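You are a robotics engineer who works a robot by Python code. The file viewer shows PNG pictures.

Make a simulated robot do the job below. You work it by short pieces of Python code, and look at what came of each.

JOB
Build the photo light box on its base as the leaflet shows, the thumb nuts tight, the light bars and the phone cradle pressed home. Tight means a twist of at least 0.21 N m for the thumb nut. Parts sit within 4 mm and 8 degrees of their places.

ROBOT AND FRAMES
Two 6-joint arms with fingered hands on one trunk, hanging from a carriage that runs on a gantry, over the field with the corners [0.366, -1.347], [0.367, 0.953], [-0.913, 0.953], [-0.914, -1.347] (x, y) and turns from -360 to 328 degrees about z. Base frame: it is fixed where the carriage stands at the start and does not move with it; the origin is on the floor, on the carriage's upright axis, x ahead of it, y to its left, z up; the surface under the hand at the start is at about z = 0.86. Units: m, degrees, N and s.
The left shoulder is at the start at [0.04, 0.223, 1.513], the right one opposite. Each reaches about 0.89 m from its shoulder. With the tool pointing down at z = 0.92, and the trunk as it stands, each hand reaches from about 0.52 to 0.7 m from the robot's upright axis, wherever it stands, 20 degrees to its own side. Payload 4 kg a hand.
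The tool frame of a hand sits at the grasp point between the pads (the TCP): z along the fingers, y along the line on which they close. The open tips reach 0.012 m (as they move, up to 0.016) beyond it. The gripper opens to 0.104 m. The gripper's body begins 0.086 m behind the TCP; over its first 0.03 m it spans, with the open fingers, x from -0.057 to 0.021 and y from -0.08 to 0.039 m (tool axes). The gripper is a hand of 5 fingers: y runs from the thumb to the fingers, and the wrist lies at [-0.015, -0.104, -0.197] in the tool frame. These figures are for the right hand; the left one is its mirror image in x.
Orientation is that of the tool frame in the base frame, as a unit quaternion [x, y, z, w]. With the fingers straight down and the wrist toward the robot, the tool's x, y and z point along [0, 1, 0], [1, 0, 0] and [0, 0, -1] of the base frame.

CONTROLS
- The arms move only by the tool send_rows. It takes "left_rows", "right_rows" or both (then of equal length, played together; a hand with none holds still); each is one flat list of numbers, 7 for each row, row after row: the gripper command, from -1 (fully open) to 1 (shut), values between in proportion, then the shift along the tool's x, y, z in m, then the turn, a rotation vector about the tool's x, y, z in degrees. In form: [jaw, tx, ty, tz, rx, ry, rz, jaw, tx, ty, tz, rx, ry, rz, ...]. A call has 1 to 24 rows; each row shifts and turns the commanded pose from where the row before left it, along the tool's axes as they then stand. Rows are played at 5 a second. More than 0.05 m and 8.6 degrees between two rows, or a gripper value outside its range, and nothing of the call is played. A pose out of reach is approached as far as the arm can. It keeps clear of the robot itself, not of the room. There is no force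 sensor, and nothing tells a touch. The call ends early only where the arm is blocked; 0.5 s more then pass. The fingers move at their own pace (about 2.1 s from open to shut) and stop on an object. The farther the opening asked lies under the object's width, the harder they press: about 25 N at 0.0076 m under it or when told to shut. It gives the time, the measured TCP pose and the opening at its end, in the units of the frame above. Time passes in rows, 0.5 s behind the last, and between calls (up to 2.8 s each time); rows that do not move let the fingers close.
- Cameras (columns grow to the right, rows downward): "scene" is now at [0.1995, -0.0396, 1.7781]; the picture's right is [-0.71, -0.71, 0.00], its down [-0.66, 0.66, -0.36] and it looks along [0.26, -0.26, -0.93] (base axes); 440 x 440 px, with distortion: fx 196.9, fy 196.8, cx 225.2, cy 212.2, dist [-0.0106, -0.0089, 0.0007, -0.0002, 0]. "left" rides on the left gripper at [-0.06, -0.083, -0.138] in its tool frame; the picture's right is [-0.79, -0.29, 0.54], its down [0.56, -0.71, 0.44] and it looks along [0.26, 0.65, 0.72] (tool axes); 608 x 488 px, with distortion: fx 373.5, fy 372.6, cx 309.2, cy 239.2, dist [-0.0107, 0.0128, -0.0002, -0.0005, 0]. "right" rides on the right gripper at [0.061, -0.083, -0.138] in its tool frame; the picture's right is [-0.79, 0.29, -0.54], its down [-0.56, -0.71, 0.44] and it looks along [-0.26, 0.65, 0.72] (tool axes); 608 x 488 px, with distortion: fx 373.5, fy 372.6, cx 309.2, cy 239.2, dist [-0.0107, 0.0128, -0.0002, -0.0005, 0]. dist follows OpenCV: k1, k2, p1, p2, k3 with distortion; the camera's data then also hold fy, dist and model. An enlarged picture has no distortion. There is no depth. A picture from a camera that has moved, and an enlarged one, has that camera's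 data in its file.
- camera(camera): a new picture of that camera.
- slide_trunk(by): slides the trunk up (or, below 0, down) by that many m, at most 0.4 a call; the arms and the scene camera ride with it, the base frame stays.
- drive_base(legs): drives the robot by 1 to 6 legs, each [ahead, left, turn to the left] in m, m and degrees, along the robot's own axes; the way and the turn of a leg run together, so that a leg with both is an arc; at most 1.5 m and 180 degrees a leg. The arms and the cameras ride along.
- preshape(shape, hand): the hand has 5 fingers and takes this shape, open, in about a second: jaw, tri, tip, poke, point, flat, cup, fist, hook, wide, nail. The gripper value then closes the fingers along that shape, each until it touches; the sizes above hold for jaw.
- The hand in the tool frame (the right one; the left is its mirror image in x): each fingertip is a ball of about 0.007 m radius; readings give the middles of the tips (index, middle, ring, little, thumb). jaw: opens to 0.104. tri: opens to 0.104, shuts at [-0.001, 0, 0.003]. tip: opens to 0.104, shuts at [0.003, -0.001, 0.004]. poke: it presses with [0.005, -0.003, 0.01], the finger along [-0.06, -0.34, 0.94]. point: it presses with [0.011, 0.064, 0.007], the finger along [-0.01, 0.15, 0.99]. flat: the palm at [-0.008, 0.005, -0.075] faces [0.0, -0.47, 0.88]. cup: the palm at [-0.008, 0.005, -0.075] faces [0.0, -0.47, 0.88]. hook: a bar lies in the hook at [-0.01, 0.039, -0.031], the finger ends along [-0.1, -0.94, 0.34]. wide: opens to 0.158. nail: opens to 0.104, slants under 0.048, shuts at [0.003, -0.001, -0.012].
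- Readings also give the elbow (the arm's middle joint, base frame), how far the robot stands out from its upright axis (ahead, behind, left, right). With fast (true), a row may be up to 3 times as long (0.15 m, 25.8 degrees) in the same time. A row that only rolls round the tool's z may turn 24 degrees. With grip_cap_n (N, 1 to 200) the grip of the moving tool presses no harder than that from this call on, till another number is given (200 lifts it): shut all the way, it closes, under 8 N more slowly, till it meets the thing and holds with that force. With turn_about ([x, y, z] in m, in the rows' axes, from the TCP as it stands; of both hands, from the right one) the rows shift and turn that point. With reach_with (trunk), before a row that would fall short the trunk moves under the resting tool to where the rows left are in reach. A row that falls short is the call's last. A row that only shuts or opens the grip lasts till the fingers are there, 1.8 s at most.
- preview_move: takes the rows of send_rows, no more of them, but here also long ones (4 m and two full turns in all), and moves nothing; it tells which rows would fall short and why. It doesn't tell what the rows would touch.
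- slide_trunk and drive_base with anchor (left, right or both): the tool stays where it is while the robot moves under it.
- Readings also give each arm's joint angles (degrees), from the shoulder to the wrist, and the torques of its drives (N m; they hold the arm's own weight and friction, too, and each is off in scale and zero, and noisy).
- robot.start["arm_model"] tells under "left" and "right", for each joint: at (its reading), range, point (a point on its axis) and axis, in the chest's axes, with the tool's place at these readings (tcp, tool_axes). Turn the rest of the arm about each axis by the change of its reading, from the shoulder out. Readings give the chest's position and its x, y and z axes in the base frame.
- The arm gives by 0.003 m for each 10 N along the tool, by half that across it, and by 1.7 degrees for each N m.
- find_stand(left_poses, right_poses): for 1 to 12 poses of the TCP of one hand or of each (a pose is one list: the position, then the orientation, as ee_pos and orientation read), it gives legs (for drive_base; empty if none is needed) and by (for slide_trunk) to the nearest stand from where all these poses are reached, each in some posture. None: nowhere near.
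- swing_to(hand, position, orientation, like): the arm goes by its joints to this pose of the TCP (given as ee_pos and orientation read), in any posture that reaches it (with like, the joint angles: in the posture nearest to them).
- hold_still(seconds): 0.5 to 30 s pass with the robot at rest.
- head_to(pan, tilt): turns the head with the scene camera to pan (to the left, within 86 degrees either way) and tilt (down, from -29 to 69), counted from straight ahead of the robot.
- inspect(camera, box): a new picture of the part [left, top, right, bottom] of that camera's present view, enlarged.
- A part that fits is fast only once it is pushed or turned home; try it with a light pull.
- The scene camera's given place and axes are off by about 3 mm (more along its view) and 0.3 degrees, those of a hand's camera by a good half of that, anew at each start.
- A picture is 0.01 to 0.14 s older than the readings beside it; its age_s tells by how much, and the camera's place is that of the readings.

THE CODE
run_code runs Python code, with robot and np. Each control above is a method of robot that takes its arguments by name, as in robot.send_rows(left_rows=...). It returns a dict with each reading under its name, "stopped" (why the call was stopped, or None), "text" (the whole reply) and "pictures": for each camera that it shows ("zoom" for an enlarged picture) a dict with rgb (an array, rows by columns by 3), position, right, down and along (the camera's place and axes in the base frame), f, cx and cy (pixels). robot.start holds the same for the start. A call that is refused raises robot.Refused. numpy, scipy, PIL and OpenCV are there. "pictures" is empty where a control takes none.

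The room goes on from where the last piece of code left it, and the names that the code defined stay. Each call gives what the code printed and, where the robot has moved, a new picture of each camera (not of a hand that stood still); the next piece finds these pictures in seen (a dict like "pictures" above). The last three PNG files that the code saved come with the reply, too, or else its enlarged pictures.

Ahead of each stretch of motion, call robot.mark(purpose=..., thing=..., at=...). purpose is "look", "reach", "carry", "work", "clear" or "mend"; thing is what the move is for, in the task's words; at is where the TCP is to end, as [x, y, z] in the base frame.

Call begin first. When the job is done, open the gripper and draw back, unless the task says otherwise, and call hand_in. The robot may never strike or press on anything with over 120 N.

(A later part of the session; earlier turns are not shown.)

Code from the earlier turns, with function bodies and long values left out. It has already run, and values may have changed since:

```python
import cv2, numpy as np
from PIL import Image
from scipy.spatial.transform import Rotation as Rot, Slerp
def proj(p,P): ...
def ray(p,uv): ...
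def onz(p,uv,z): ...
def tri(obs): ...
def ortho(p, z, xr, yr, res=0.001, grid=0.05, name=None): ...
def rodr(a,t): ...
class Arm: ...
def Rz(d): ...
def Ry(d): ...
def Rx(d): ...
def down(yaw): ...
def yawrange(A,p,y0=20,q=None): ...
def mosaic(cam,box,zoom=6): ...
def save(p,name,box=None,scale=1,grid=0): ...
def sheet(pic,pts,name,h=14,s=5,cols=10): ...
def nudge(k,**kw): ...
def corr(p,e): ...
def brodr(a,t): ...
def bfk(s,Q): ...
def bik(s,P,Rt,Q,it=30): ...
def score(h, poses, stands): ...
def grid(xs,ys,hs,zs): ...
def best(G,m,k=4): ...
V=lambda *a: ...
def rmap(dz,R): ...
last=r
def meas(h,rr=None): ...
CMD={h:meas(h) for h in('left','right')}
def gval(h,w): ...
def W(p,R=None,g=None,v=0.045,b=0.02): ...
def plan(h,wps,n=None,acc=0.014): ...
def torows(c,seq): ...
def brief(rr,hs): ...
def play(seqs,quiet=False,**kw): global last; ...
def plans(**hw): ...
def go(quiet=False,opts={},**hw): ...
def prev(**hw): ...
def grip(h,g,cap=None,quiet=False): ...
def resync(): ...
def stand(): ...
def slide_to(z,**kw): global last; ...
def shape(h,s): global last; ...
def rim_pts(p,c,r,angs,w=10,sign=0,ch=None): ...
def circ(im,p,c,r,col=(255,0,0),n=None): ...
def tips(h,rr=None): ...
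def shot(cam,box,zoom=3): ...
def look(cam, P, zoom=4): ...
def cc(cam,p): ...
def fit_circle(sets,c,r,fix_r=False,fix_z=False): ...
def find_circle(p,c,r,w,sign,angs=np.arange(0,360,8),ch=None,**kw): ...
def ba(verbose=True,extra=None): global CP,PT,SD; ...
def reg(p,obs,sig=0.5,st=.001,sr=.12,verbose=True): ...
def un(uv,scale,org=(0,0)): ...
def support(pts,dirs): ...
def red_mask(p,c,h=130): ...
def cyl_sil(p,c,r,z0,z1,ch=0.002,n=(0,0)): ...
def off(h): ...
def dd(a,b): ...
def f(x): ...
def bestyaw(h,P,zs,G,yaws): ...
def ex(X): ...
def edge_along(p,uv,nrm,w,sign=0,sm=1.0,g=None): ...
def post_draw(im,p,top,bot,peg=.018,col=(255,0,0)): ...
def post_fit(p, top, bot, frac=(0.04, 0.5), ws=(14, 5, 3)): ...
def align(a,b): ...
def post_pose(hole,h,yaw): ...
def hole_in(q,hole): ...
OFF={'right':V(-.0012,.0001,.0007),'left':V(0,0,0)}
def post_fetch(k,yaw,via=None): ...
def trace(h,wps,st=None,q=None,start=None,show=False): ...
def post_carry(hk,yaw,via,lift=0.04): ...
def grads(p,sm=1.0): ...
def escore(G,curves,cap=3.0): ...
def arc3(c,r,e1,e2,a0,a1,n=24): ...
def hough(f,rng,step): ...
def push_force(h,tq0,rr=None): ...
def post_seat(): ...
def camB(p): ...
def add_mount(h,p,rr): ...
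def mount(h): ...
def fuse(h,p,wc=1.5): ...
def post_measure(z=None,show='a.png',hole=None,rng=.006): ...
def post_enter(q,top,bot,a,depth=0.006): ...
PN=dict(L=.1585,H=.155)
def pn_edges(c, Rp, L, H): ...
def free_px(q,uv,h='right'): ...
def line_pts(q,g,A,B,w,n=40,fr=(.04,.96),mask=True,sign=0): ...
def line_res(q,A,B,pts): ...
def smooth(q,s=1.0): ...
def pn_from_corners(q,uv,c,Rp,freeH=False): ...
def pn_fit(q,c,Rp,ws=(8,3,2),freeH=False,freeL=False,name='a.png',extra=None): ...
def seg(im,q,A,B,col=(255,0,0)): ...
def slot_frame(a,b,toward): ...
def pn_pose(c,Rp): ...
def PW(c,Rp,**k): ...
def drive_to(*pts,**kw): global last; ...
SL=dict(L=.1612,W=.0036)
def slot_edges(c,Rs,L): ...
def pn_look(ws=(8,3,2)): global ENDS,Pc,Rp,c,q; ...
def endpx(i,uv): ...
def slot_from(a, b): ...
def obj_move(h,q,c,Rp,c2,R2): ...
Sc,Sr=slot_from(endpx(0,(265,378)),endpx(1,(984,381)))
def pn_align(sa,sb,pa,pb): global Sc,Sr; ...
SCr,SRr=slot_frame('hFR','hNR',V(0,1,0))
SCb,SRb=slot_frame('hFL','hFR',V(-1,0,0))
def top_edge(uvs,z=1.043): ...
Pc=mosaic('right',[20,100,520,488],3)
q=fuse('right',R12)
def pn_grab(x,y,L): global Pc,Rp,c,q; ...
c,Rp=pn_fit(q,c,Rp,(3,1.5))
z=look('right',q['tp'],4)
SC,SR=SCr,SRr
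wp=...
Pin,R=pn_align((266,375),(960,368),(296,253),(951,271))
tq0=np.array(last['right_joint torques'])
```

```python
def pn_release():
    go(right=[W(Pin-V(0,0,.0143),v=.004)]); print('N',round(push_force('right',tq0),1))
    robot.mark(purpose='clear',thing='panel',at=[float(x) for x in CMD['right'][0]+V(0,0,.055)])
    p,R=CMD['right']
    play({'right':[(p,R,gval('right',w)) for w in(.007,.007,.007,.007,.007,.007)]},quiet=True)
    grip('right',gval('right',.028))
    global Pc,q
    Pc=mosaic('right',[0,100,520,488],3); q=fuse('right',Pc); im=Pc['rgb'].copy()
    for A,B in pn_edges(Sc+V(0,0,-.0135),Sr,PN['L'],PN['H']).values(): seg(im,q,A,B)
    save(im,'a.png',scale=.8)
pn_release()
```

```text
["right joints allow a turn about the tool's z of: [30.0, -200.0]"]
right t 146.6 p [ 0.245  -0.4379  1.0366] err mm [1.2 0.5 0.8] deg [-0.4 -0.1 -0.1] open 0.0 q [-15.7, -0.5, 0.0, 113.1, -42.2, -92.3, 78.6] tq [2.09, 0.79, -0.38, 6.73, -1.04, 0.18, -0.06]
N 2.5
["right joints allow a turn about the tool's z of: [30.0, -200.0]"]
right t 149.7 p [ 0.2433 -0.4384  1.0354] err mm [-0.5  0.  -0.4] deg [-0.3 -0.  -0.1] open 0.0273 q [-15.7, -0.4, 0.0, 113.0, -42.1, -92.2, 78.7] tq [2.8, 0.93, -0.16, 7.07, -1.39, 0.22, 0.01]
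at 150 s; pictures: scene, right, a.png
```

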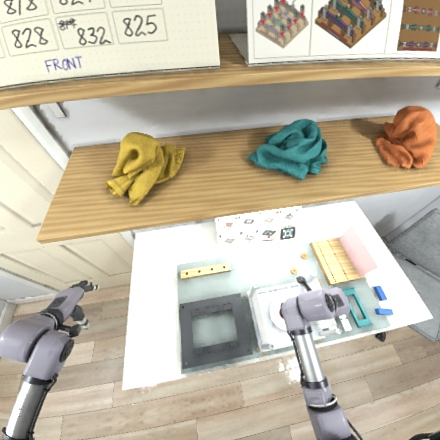

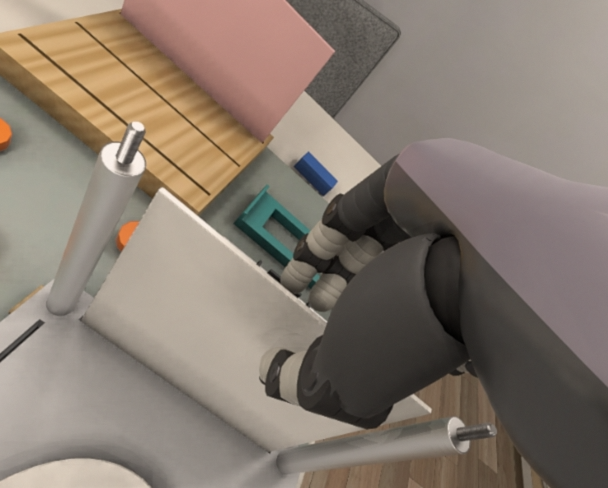

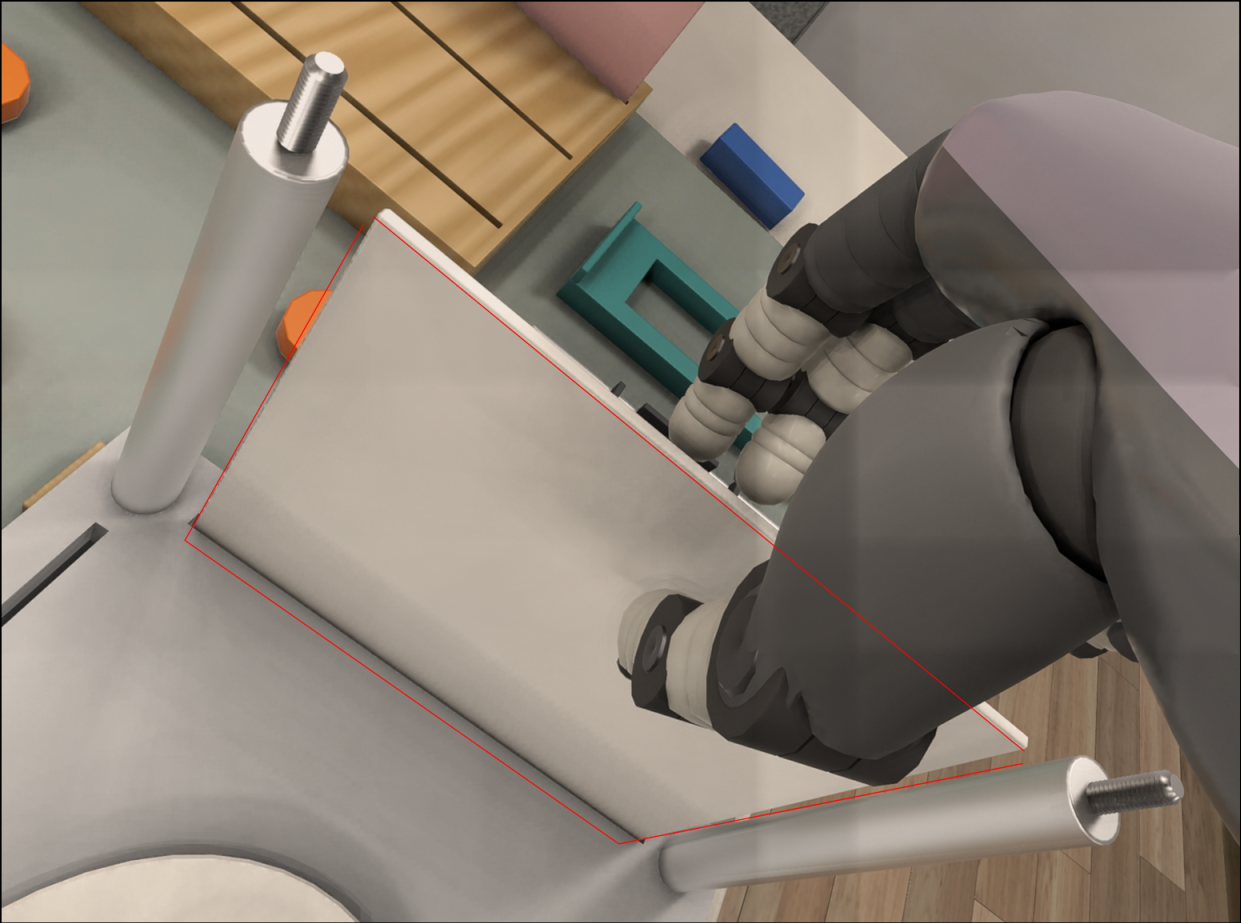

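```python
Pc=mosaic('right',[0,100,520,488],3); q=fuse('right',Pc); im=Pc['rgb'].copy()
for A,B in pn_edges(Sc+V(0,0,-.0135),Sr,PN['L'],PN['H']).values(): seg(im,q,A,B)
save(im,'a.png',scale=.8); print(robot.camera(camera='right')['text'])
```

```text
taken
at 150 s; pictures: a.png
```

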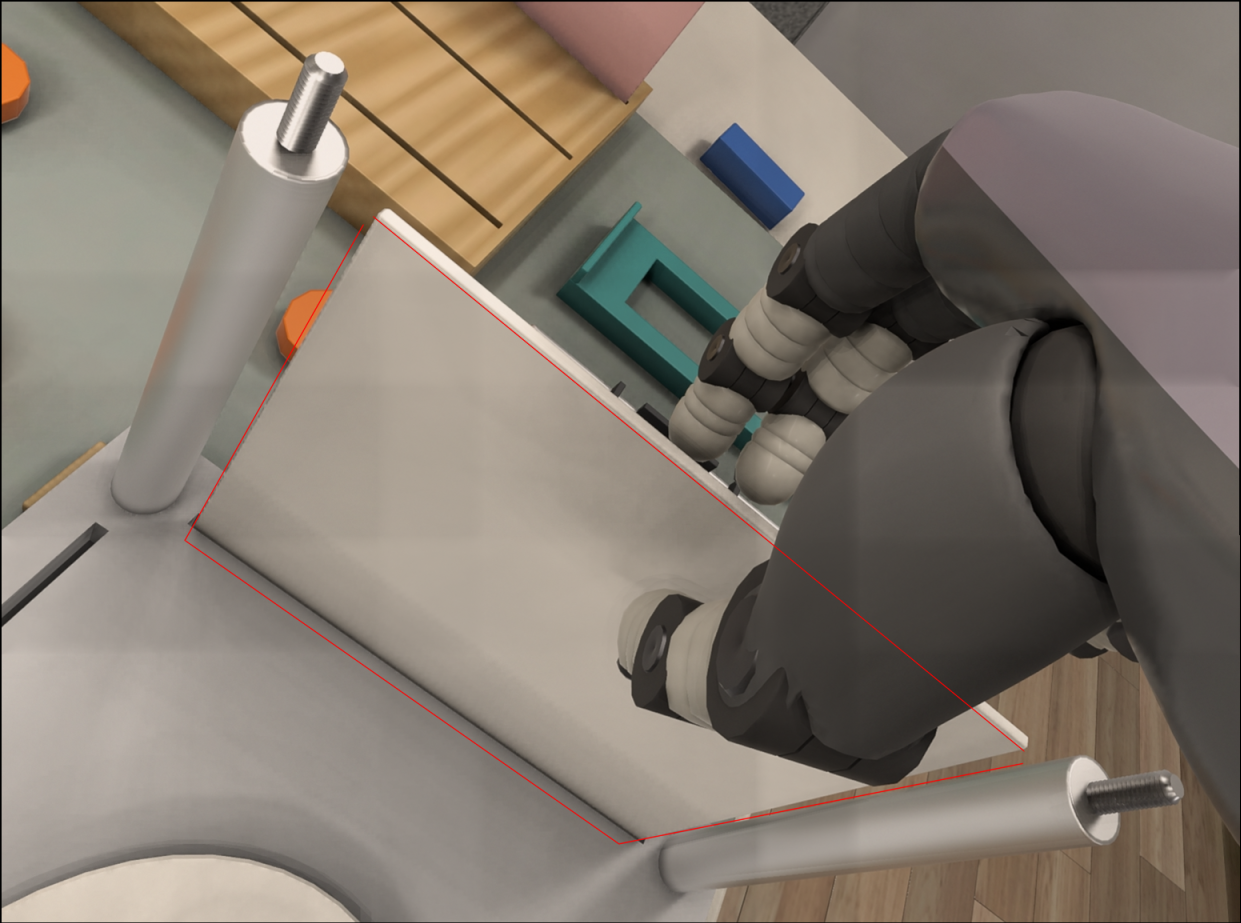

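```python
robot.mark(purpose='reach',thing='pink panel',at=[0.424,-0.711,1.014])
Rt=Rot.from_rotvec([4.0,0,5.5],degrees=True).as_matrix(); R=down(-90)@Rt.T
OFF['right']=V(-.0002,.0002,-.0003); p=CMD['right'][0]
t=V(.4233+.0008,-.7112,1.014)-OFF['right']
wp=[W(p+V(0,0,.05),b=.02),W(t+V(0,0,.065),R,b=.02),W(t,g=gval('right',.016),v=.02)]; print(trace('right',wp)); go(right=wp)
Pc=mosaic('right',[0,60,560,488],3); q=fuse('right',Pc); PN.update(L=.1985,H=.1585); im=Pc['rgb'].copy()
for A,B in pn_edges(V(.4233,-.7112,.8752),SRr,PN['L'],PN['H']).values(): seg(im,q,A,B)
save(im,'a.png',scale=.8); print(onz(q,proj(q,V(.4233,-.7112,1.0337)),1.0337),q['tp'])
```

```text
{'n': 15, 'minm': np.float64(0.85), 'endm': np.float64(1.35), 'maxdq': np.float64(10.4), 'q': array([ 23.,  29.,  51., -14., -66.,  79.])}
["right joints allow a turn about the tool's z of: [30.0, -100.0]"]
right t 153.2 p [ 0.4236 -0.7128  1.0148] err mm [-0.7 -1.4  0.5] deg [-0.3  0.2  0.1] open 0.0176 q [23.6, 29.1, 0.0, 51.0, -14.3, -66.2, 78.9] tq [9.49, 7.63, -0.34, 6.16, -1.25, 0.16, 0.04]
[ 0.4233 -0.7112  1.0337] [ 0.4239 -0.712   1.0146]
at 153 s; pictures: scene, right, a.png
```

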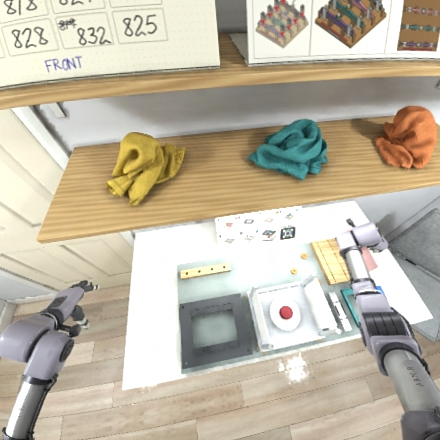

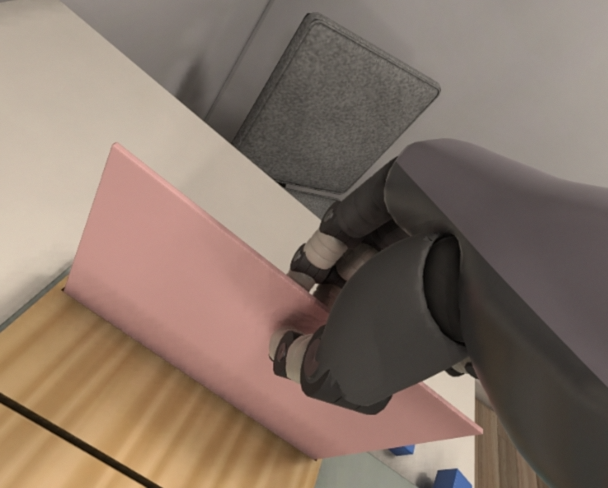

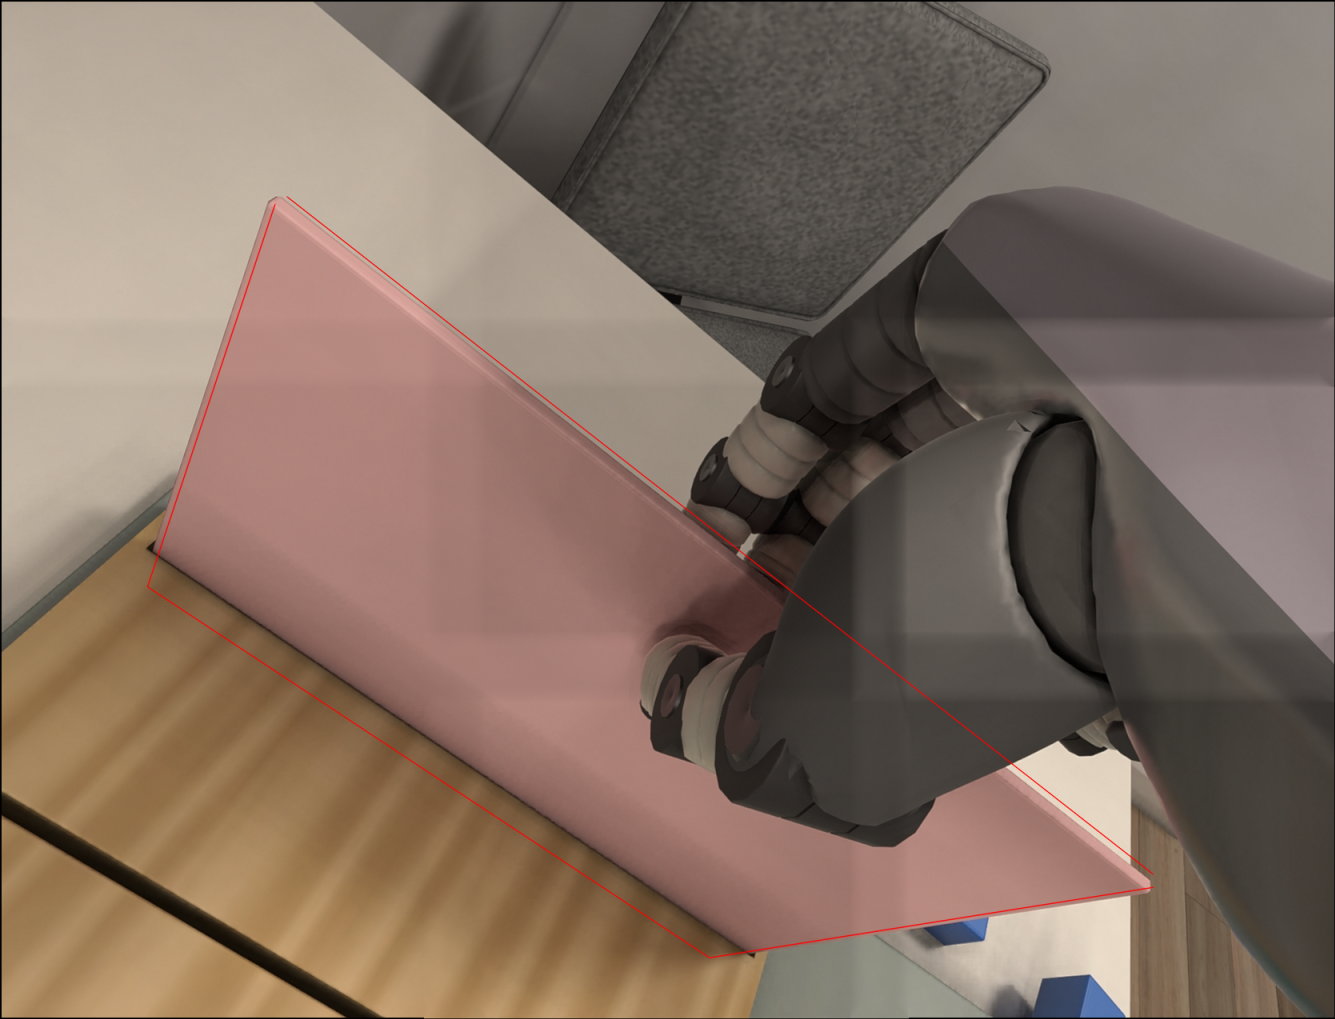

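```python
grip('right',1,25); print(last['right_fingertips'])
R=CMD['right'][1]; PN['R']=R.T@SRr; PN['c']=R.T@(V(.424,-.7102,.8752)-q['tp'])
robot.mark(purpose='carry',thing='pink panel',at=[0.338,-0.322,1.025])
go(right=[W(t+V(0,0,.044),v=.01)])
Pc=mosaic('right',[0,60,560,488],3); q=fuse('right',Pc); print('expected',PN['c'])
c,Rp=pn_fit(q,q['tp']+q['tR']@PN['c'],q['tR']@PN['R'],(14,6,3,1.5),freeL=True)
```

```text
["right joints allow a turn about the tool's z of: [30.0, -100.0]"]
right t 154.3 p [ 0.4238 -0.712   1.015 ] err mm [-0.5 -0.6  0.7] deg [-0.3  0.2 -0. ] open 0.0003 q [23.5, 29.1, 0.0, 51.0, -14.3, -66.3, 78.9] tq [10.0, 7.95, -0.5, 6.19, -1.48, 0.4, 0.05]
[[0.0062, 0.0046, 0.0042], [-0.01, 0.0048, 0.0031], [-0.0268, -0.0067, -0.0572], [-0.0415, -0.0098, -0.0639], [0.0001, -0.0075, 0.0032]]
["right joints allow a turn about the tool's z of: [40.0, -120.0]"]
right t 155.7 p [ 0.4243 -0.7104  1.0587] err mm [0.  1.  0.4] deg [0.1 0.  0. ] open 0.0003 q [21.7, 31.7, 0.0, 61.3, -10.3, -74.5, 76.4] tq [10.18, 8.64, -0.25, 6.31, -1.36, 0.36, 0.0]
expected [ 0.0007 -0.0114  0.139 ]
bottom mid [ 0.4168 -0.7166  0.9059] in hand [-0.0076 -0.0057  0.1528] rot deg [ 5.84 -0.39  4.54] L,H 0.2242 0.1585 res 0.24 {'bot': 40, 'e1': 40, 'e2': 40, 'top': 23}
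at 156 s; pictures: scene, right, a.png
```

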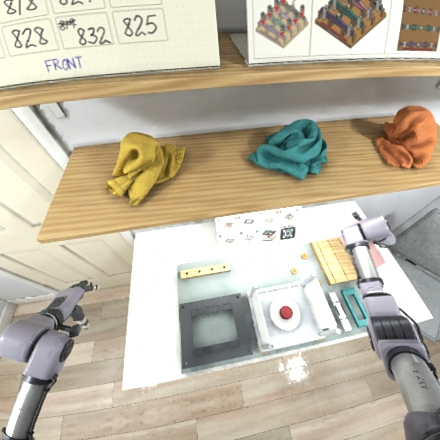

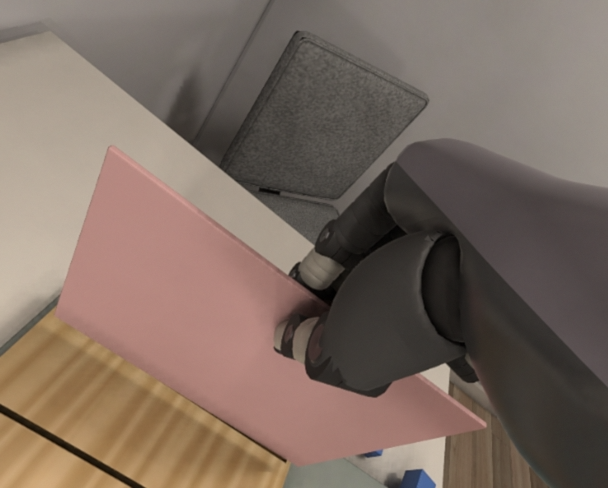

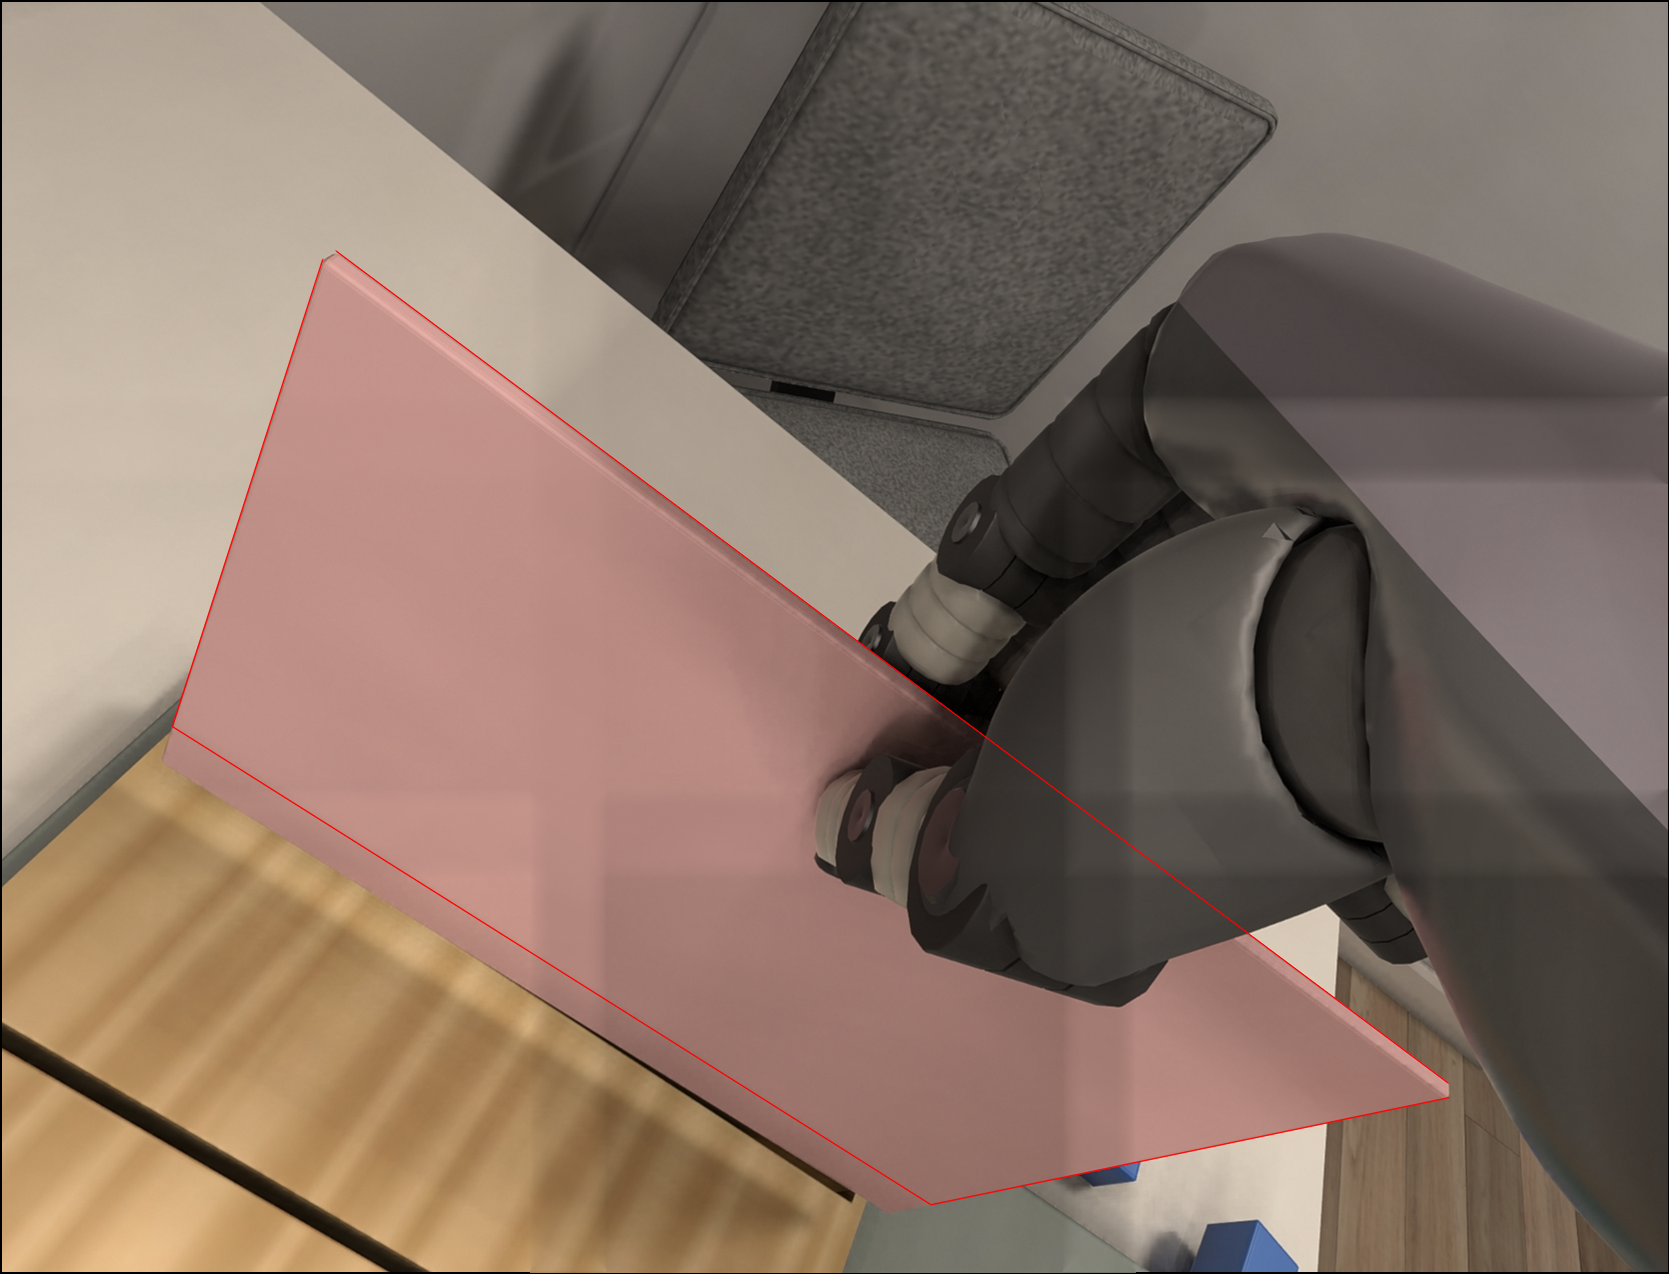

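```python
PN['L']=.1985
c,Rp=pn_from_corners(q,dict(b1=V(161,762),b2=V(890,1214),t1=V(336,252),t2=V(1449,1084)),q['tp']+V(0,0,-.14),SRr)
c,Rp=pn_fit(q,c,Rp,(3,1.5),freeL=True)
SC,SR=SCb,SRb; SL['L']=.2016
wp=[PW((.43,-.66,.922),Rz(12)@SRr,b=.02),PW((.44,-.47,.922),SR,b=.03),PW((.41,SC[1],.92),SR,b=.025),PW(SC+V(0,0,.016),SR,v=.025,b=.008),PW(SC+V(0,0,.007),SR,v=.008)]
print(trace('right',wp)); prev(right=wp)
```

```text
bottom mid [ 0.4233 -0.7042  0.9204] in hand [ 0.0001 -0.0163  0.1376] rot deg [ 5.84 -0.4   4.52] L,H 0.198 0.1585 res 0.21 {'bot': 40, 'e1': 40, 'e2': 40, 'top': 23}
{'n': 22, 'minm': np.float64(1.34), 'endm': np.float64(1.4), 'maxdq': np.float64(8.6), 'q': array([-17.,   3., 123.,   6., -63.,  -3.])}
22 rows: every row is in reach
right fingertips at the last pose, as now bent (base frame): [[0.346, -0.316, 1.04], [0.347, -0.332, 1.041], [0.332, -0.35, 1.108], [0.331, -0.366, 1.113], [0.335, -0.322, 1.041]]
at 156 s; pictures: scene, a.png
```

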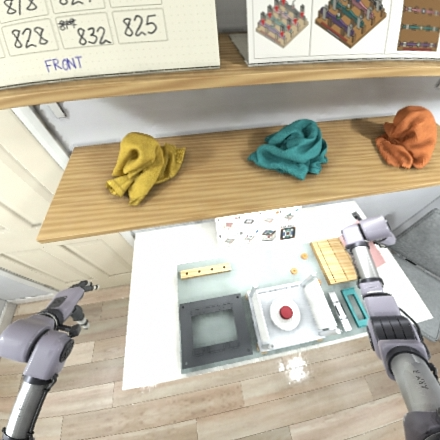

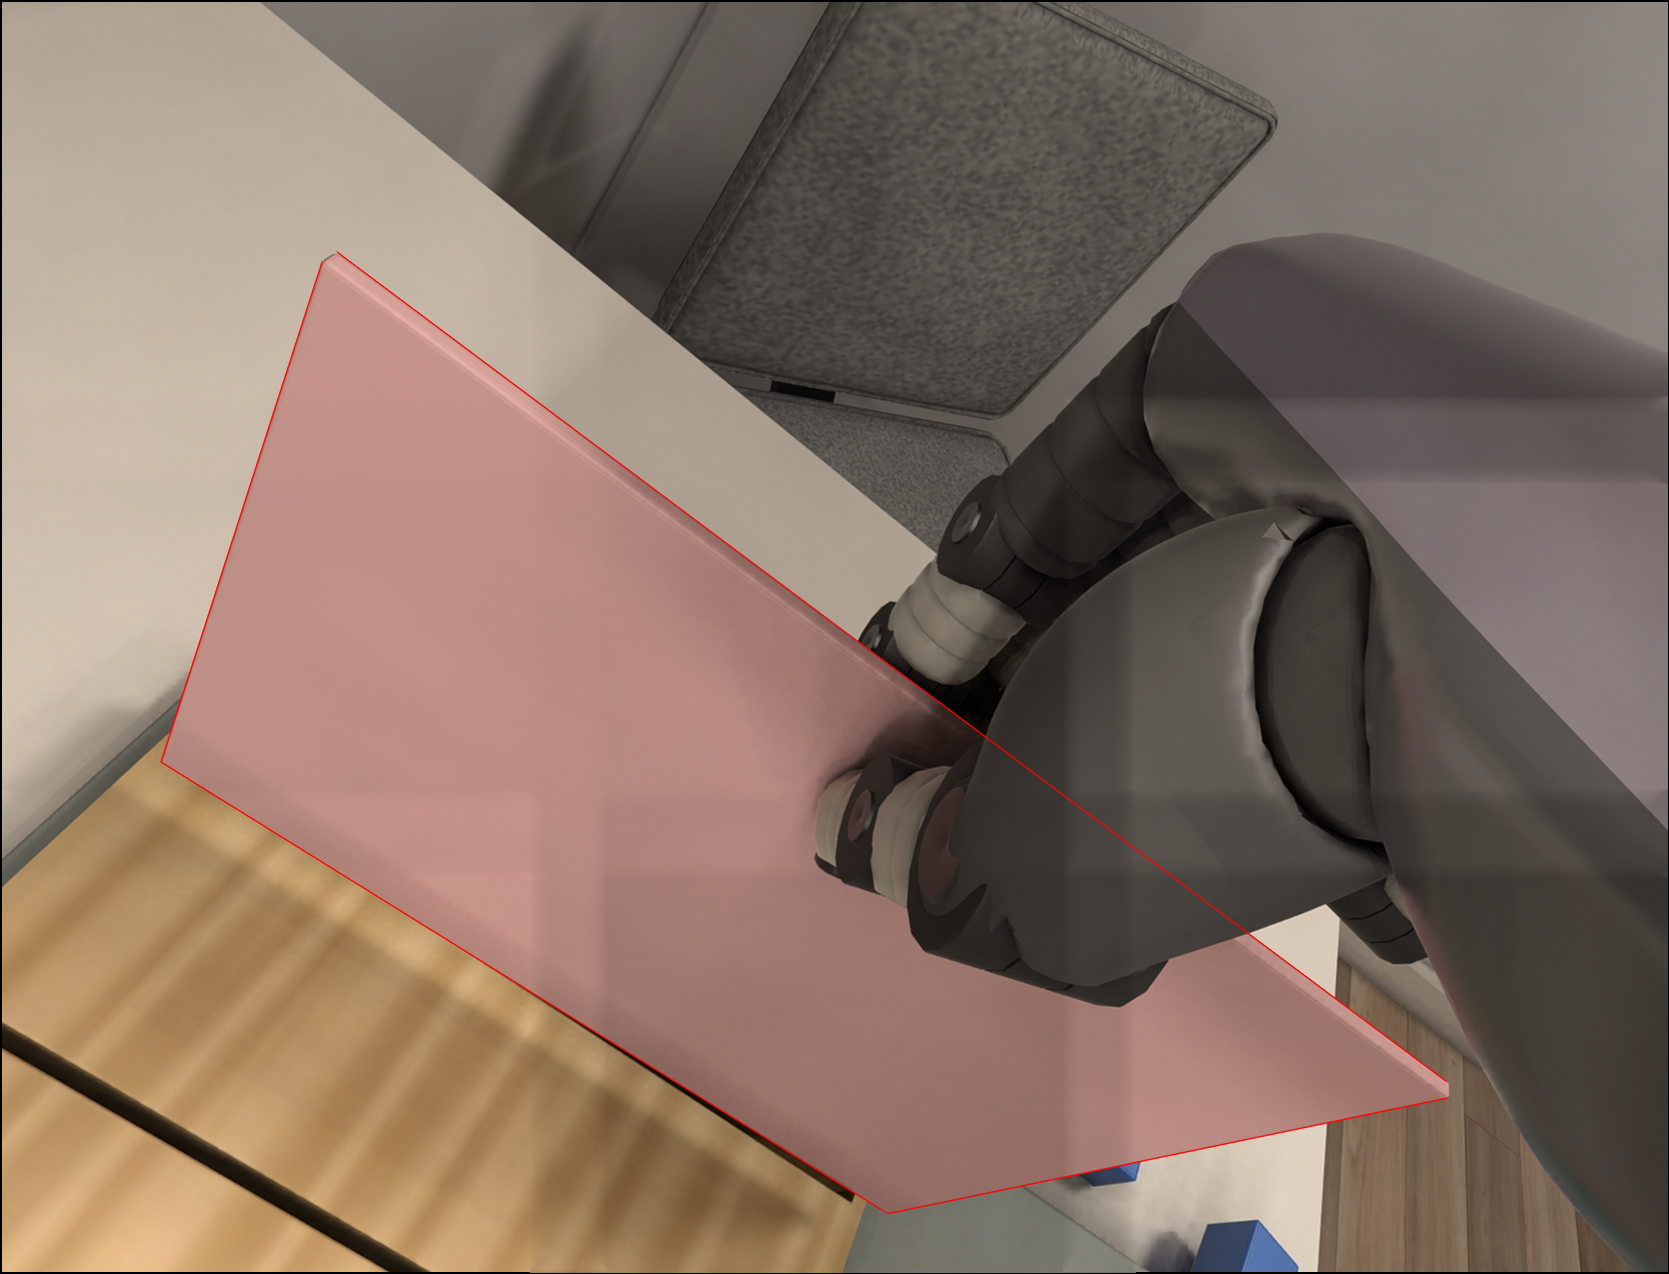

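```python
go(right=wp)
def pn_look(ws=(8,3,2),box=[0,60,560,488]):
    global Pc,q,c,Rp,ENDS
    Pc=mosaic('right',box,3); q=fuse('right',Pc)
    def ex_(im):
        for A,B in slot_edges(SC,SR,SL['L']).values(): seg(im,q,A,B,(0,255,0))
    c,Rp=pn_fit(q,q['tp']+q['tR']@PN['c'],q['tR']@PN['R'],ws,extra=ex_)
    cells=[]; ENDS=[]
    for s_ in(1,-1):
        z=look('right',SC+SR@V(s_*SL['L']/2,0,.003),6); z={**z,**{k:q[k] for k in('position','right','down','along')}}; ENDS.append(z); im=z['rgb'].copy()
        raw_=im.copy()
        for A,B in slot_edges(SC,SR,SL['L']).values(): seg(im,z,A,B,(0,255,0))
        for A,B in pn_edges(c,Rp,PN['L'],PN['H']).values(): seg(im,z,A,B)
        u,v=proj(z,SC+SR@V(s_*SL['L']/2,0,.003)).astype(int); u=np.clip(u,100,508); v=np.clip(v,80,406); z['org']=(u-100,v-80)
        cells.append(np.vstack([cv2.resize(i_[v-80:v+80,u-100:u+100],None,fx=3.5,fy=3.5,interpolation=cv2.INTER_CUBIC) for i_ in(raw_,im)]))
    Image.fromarray(np.hstack(cells)).save('b.png')
    print('panel in slot frame',SR.T@(c-SC),'rot',Rot.from_matrix(SR.T@Rp).as_rotvec(degrees=True).round(2))
pn_look((6,3,1.5))
```

```text
["right joints allow a turn about the tool's z of: [30.0, -110.0]"]
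right t 160.4 p [ 0.3409 -0.3219  1.0431] err mm [-0.3  0.1 -0.9] deg [-0.1  0.2 -0.1] open 0.0003 q [-16.6, 2.6, 0.0, 122.7, 4.9, -63.3, -3.2] tq [4.09, 1.1, -0.2, 8.07, -0.88, 1.4, -0.01]
bottom mid [ 0.3367 -0.3206  0.9042] in hand [ 0.0008 -0.0178  0.1377] rot deg [ 6.43 -0.08  3.85] L,H 0.198 0.1585 res 0.19 {'bot': 40, 'e1': 40, 'e2': 40, 'top': 21}
panel in slot frame [0.0009 0.002  0.0061] rot [ 0.66 -0.18  0.6 ]
at 160 s; pictures: scene, right, a.png, b.png
```

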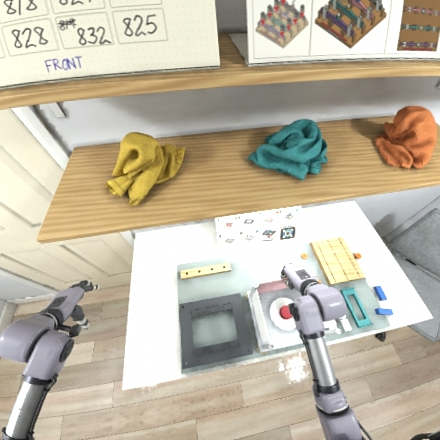

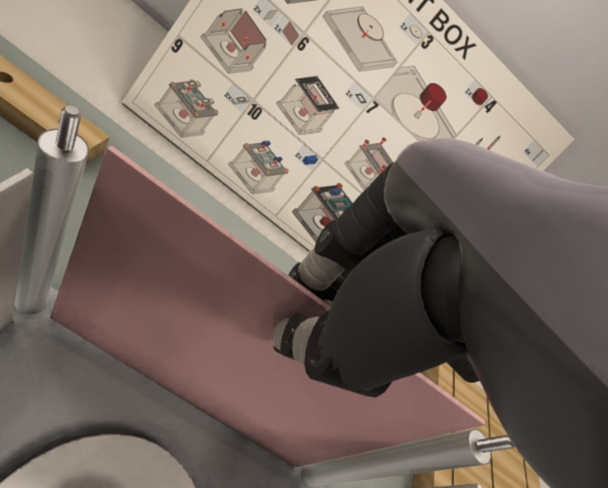

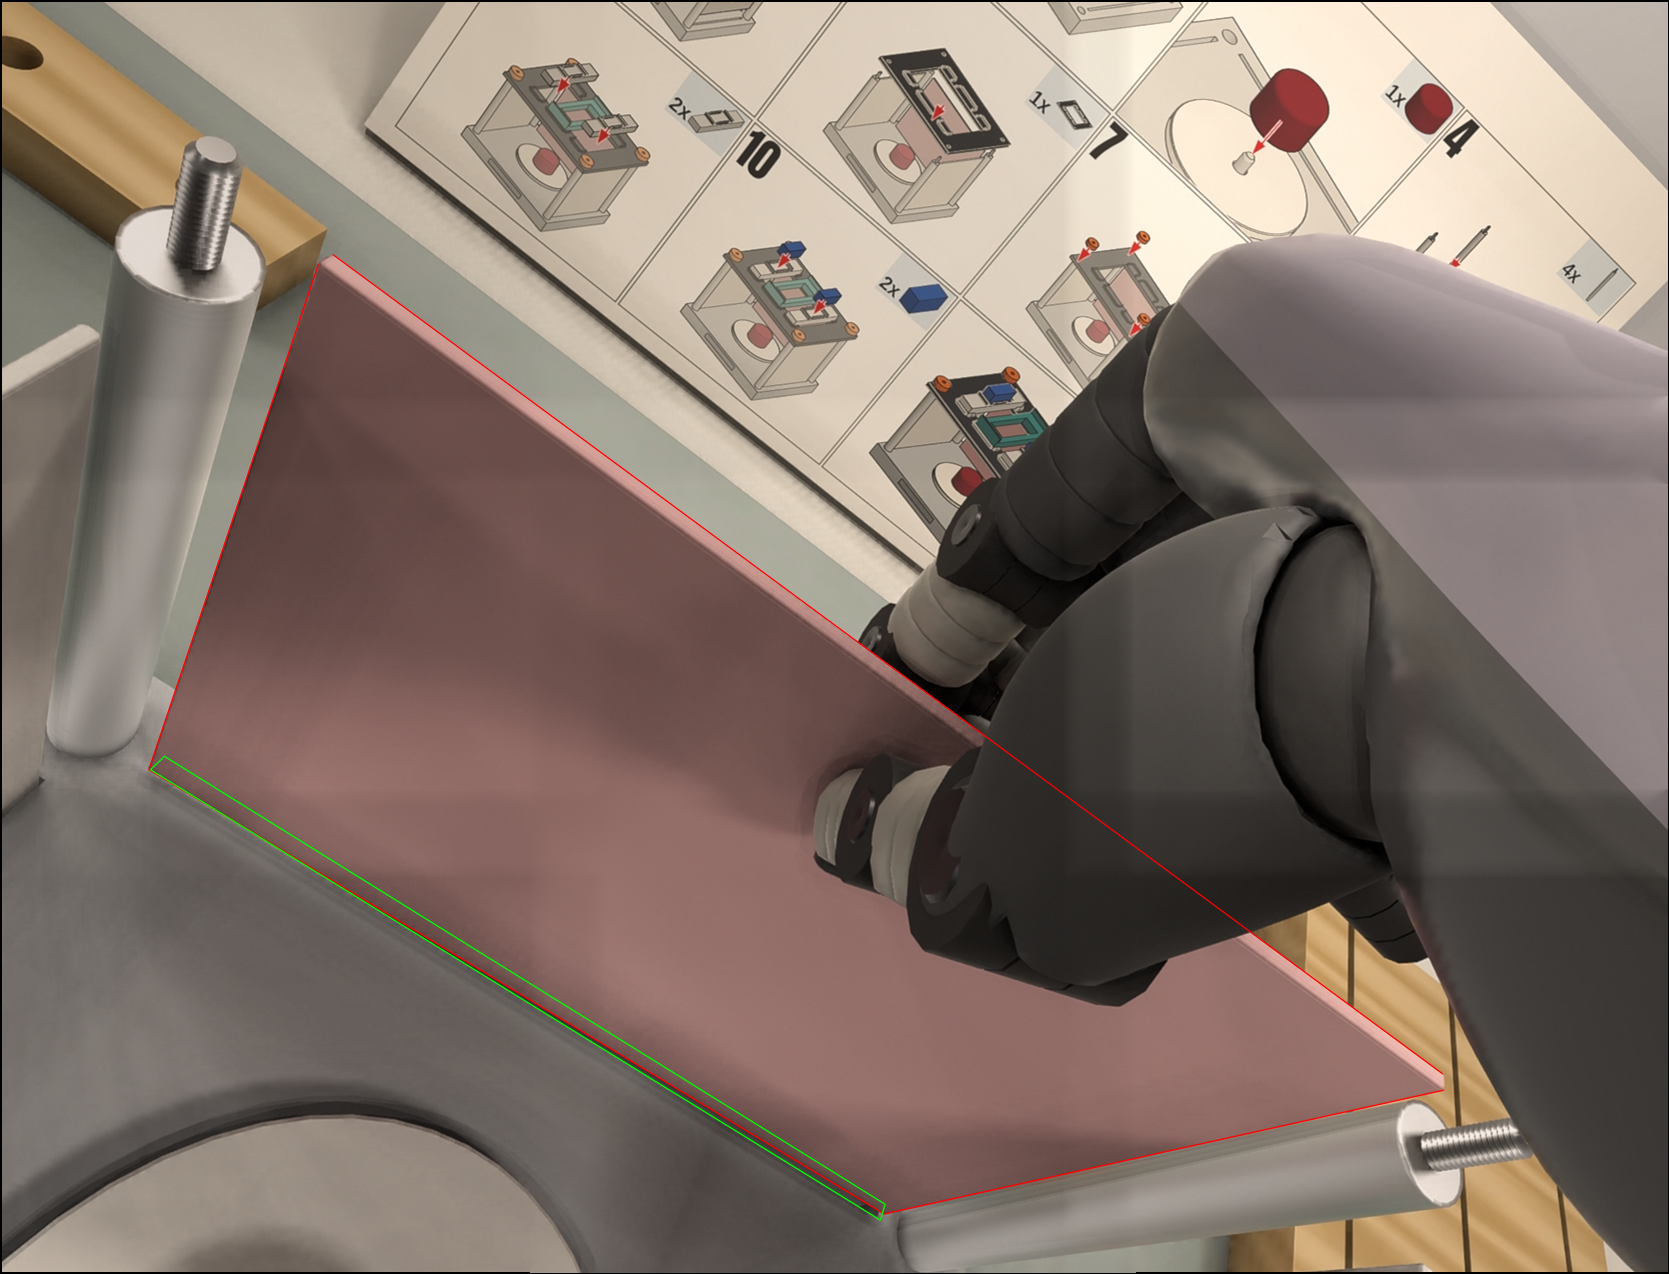

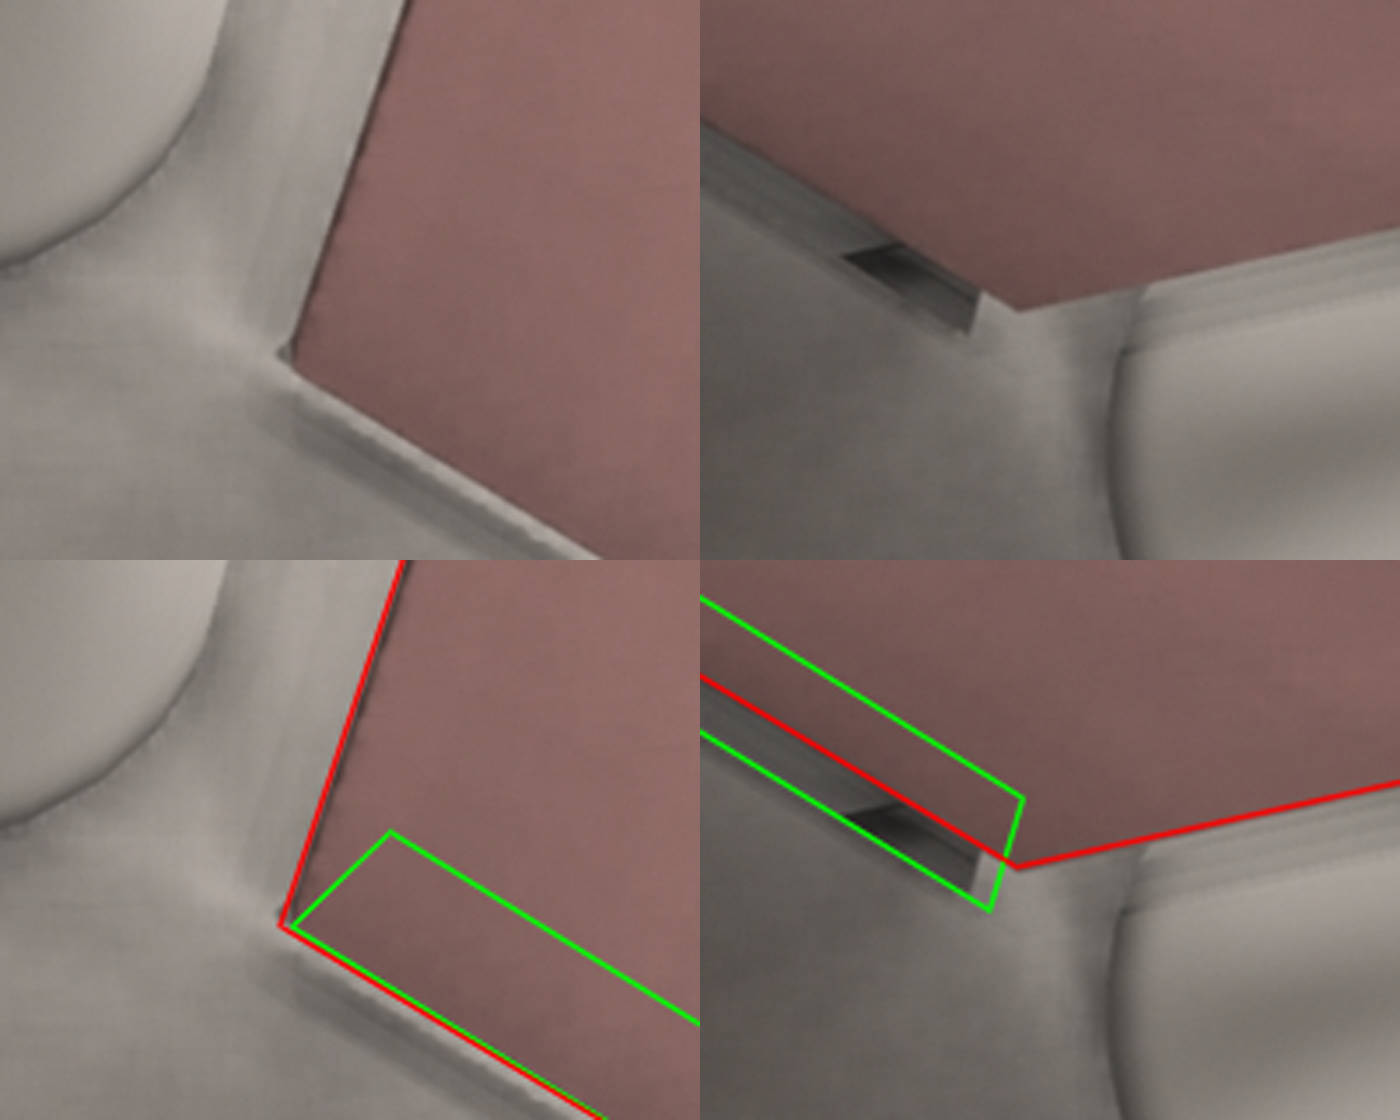

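```python
Pin,R=pn_align((272,355),(970,336),(287,368),(1018,311))
tq0=np.array(last['right_joint torques'])
go(right=[W(Pin+V(0,0,.004),R,v=.004,b=.0005),W(Pin-V(0,0,.0025),v=.002)]); print('N',round(push_force('right',tq0),1))
pn_look((4,2,1.5))
```

```text
slot length seen 0.20132799460536416
panel corners in the slot frame mm [98.9244  4.2318  6.4041] [-99.0314   2.3986   5.7677]
off mm [-0.0535  1.9652  6.0859] yaw 0.53 pitch 0.18
["right joints allow a turn about the tool's z of: [30.0, -110.0]"]
right t 161.7 p [ 0.344  -0.3221  1.0387] err mm [ 0.9 -0.6  3.3] deg [-0.  -0.2 -0.1] open 0.0003 q [-16.3, 2.1, 0.0, 121.3, 4.3, -62.1, -3.1] tq [1.4, 1.13, -0.3, 5.55, -0.62, 0.1, -0.08]
N 8.7
bottom mid [ 0.3401 -0.3205  0.8987] in hand [ 0.0012 -0.0181  0.137 ] rot deg [6.61 0.1  3.81] L,H 0.198 0.1585 res 0.3 {'bot': 40, 'e1': 40, 'e2': 40, 'top': 21}
panel in slot frame [ 0.001  -0.0014  0.0006] rot [ 0.7  -0.28  0.14]
at 162 s; pictures: scene, right, a.png, b.png
```

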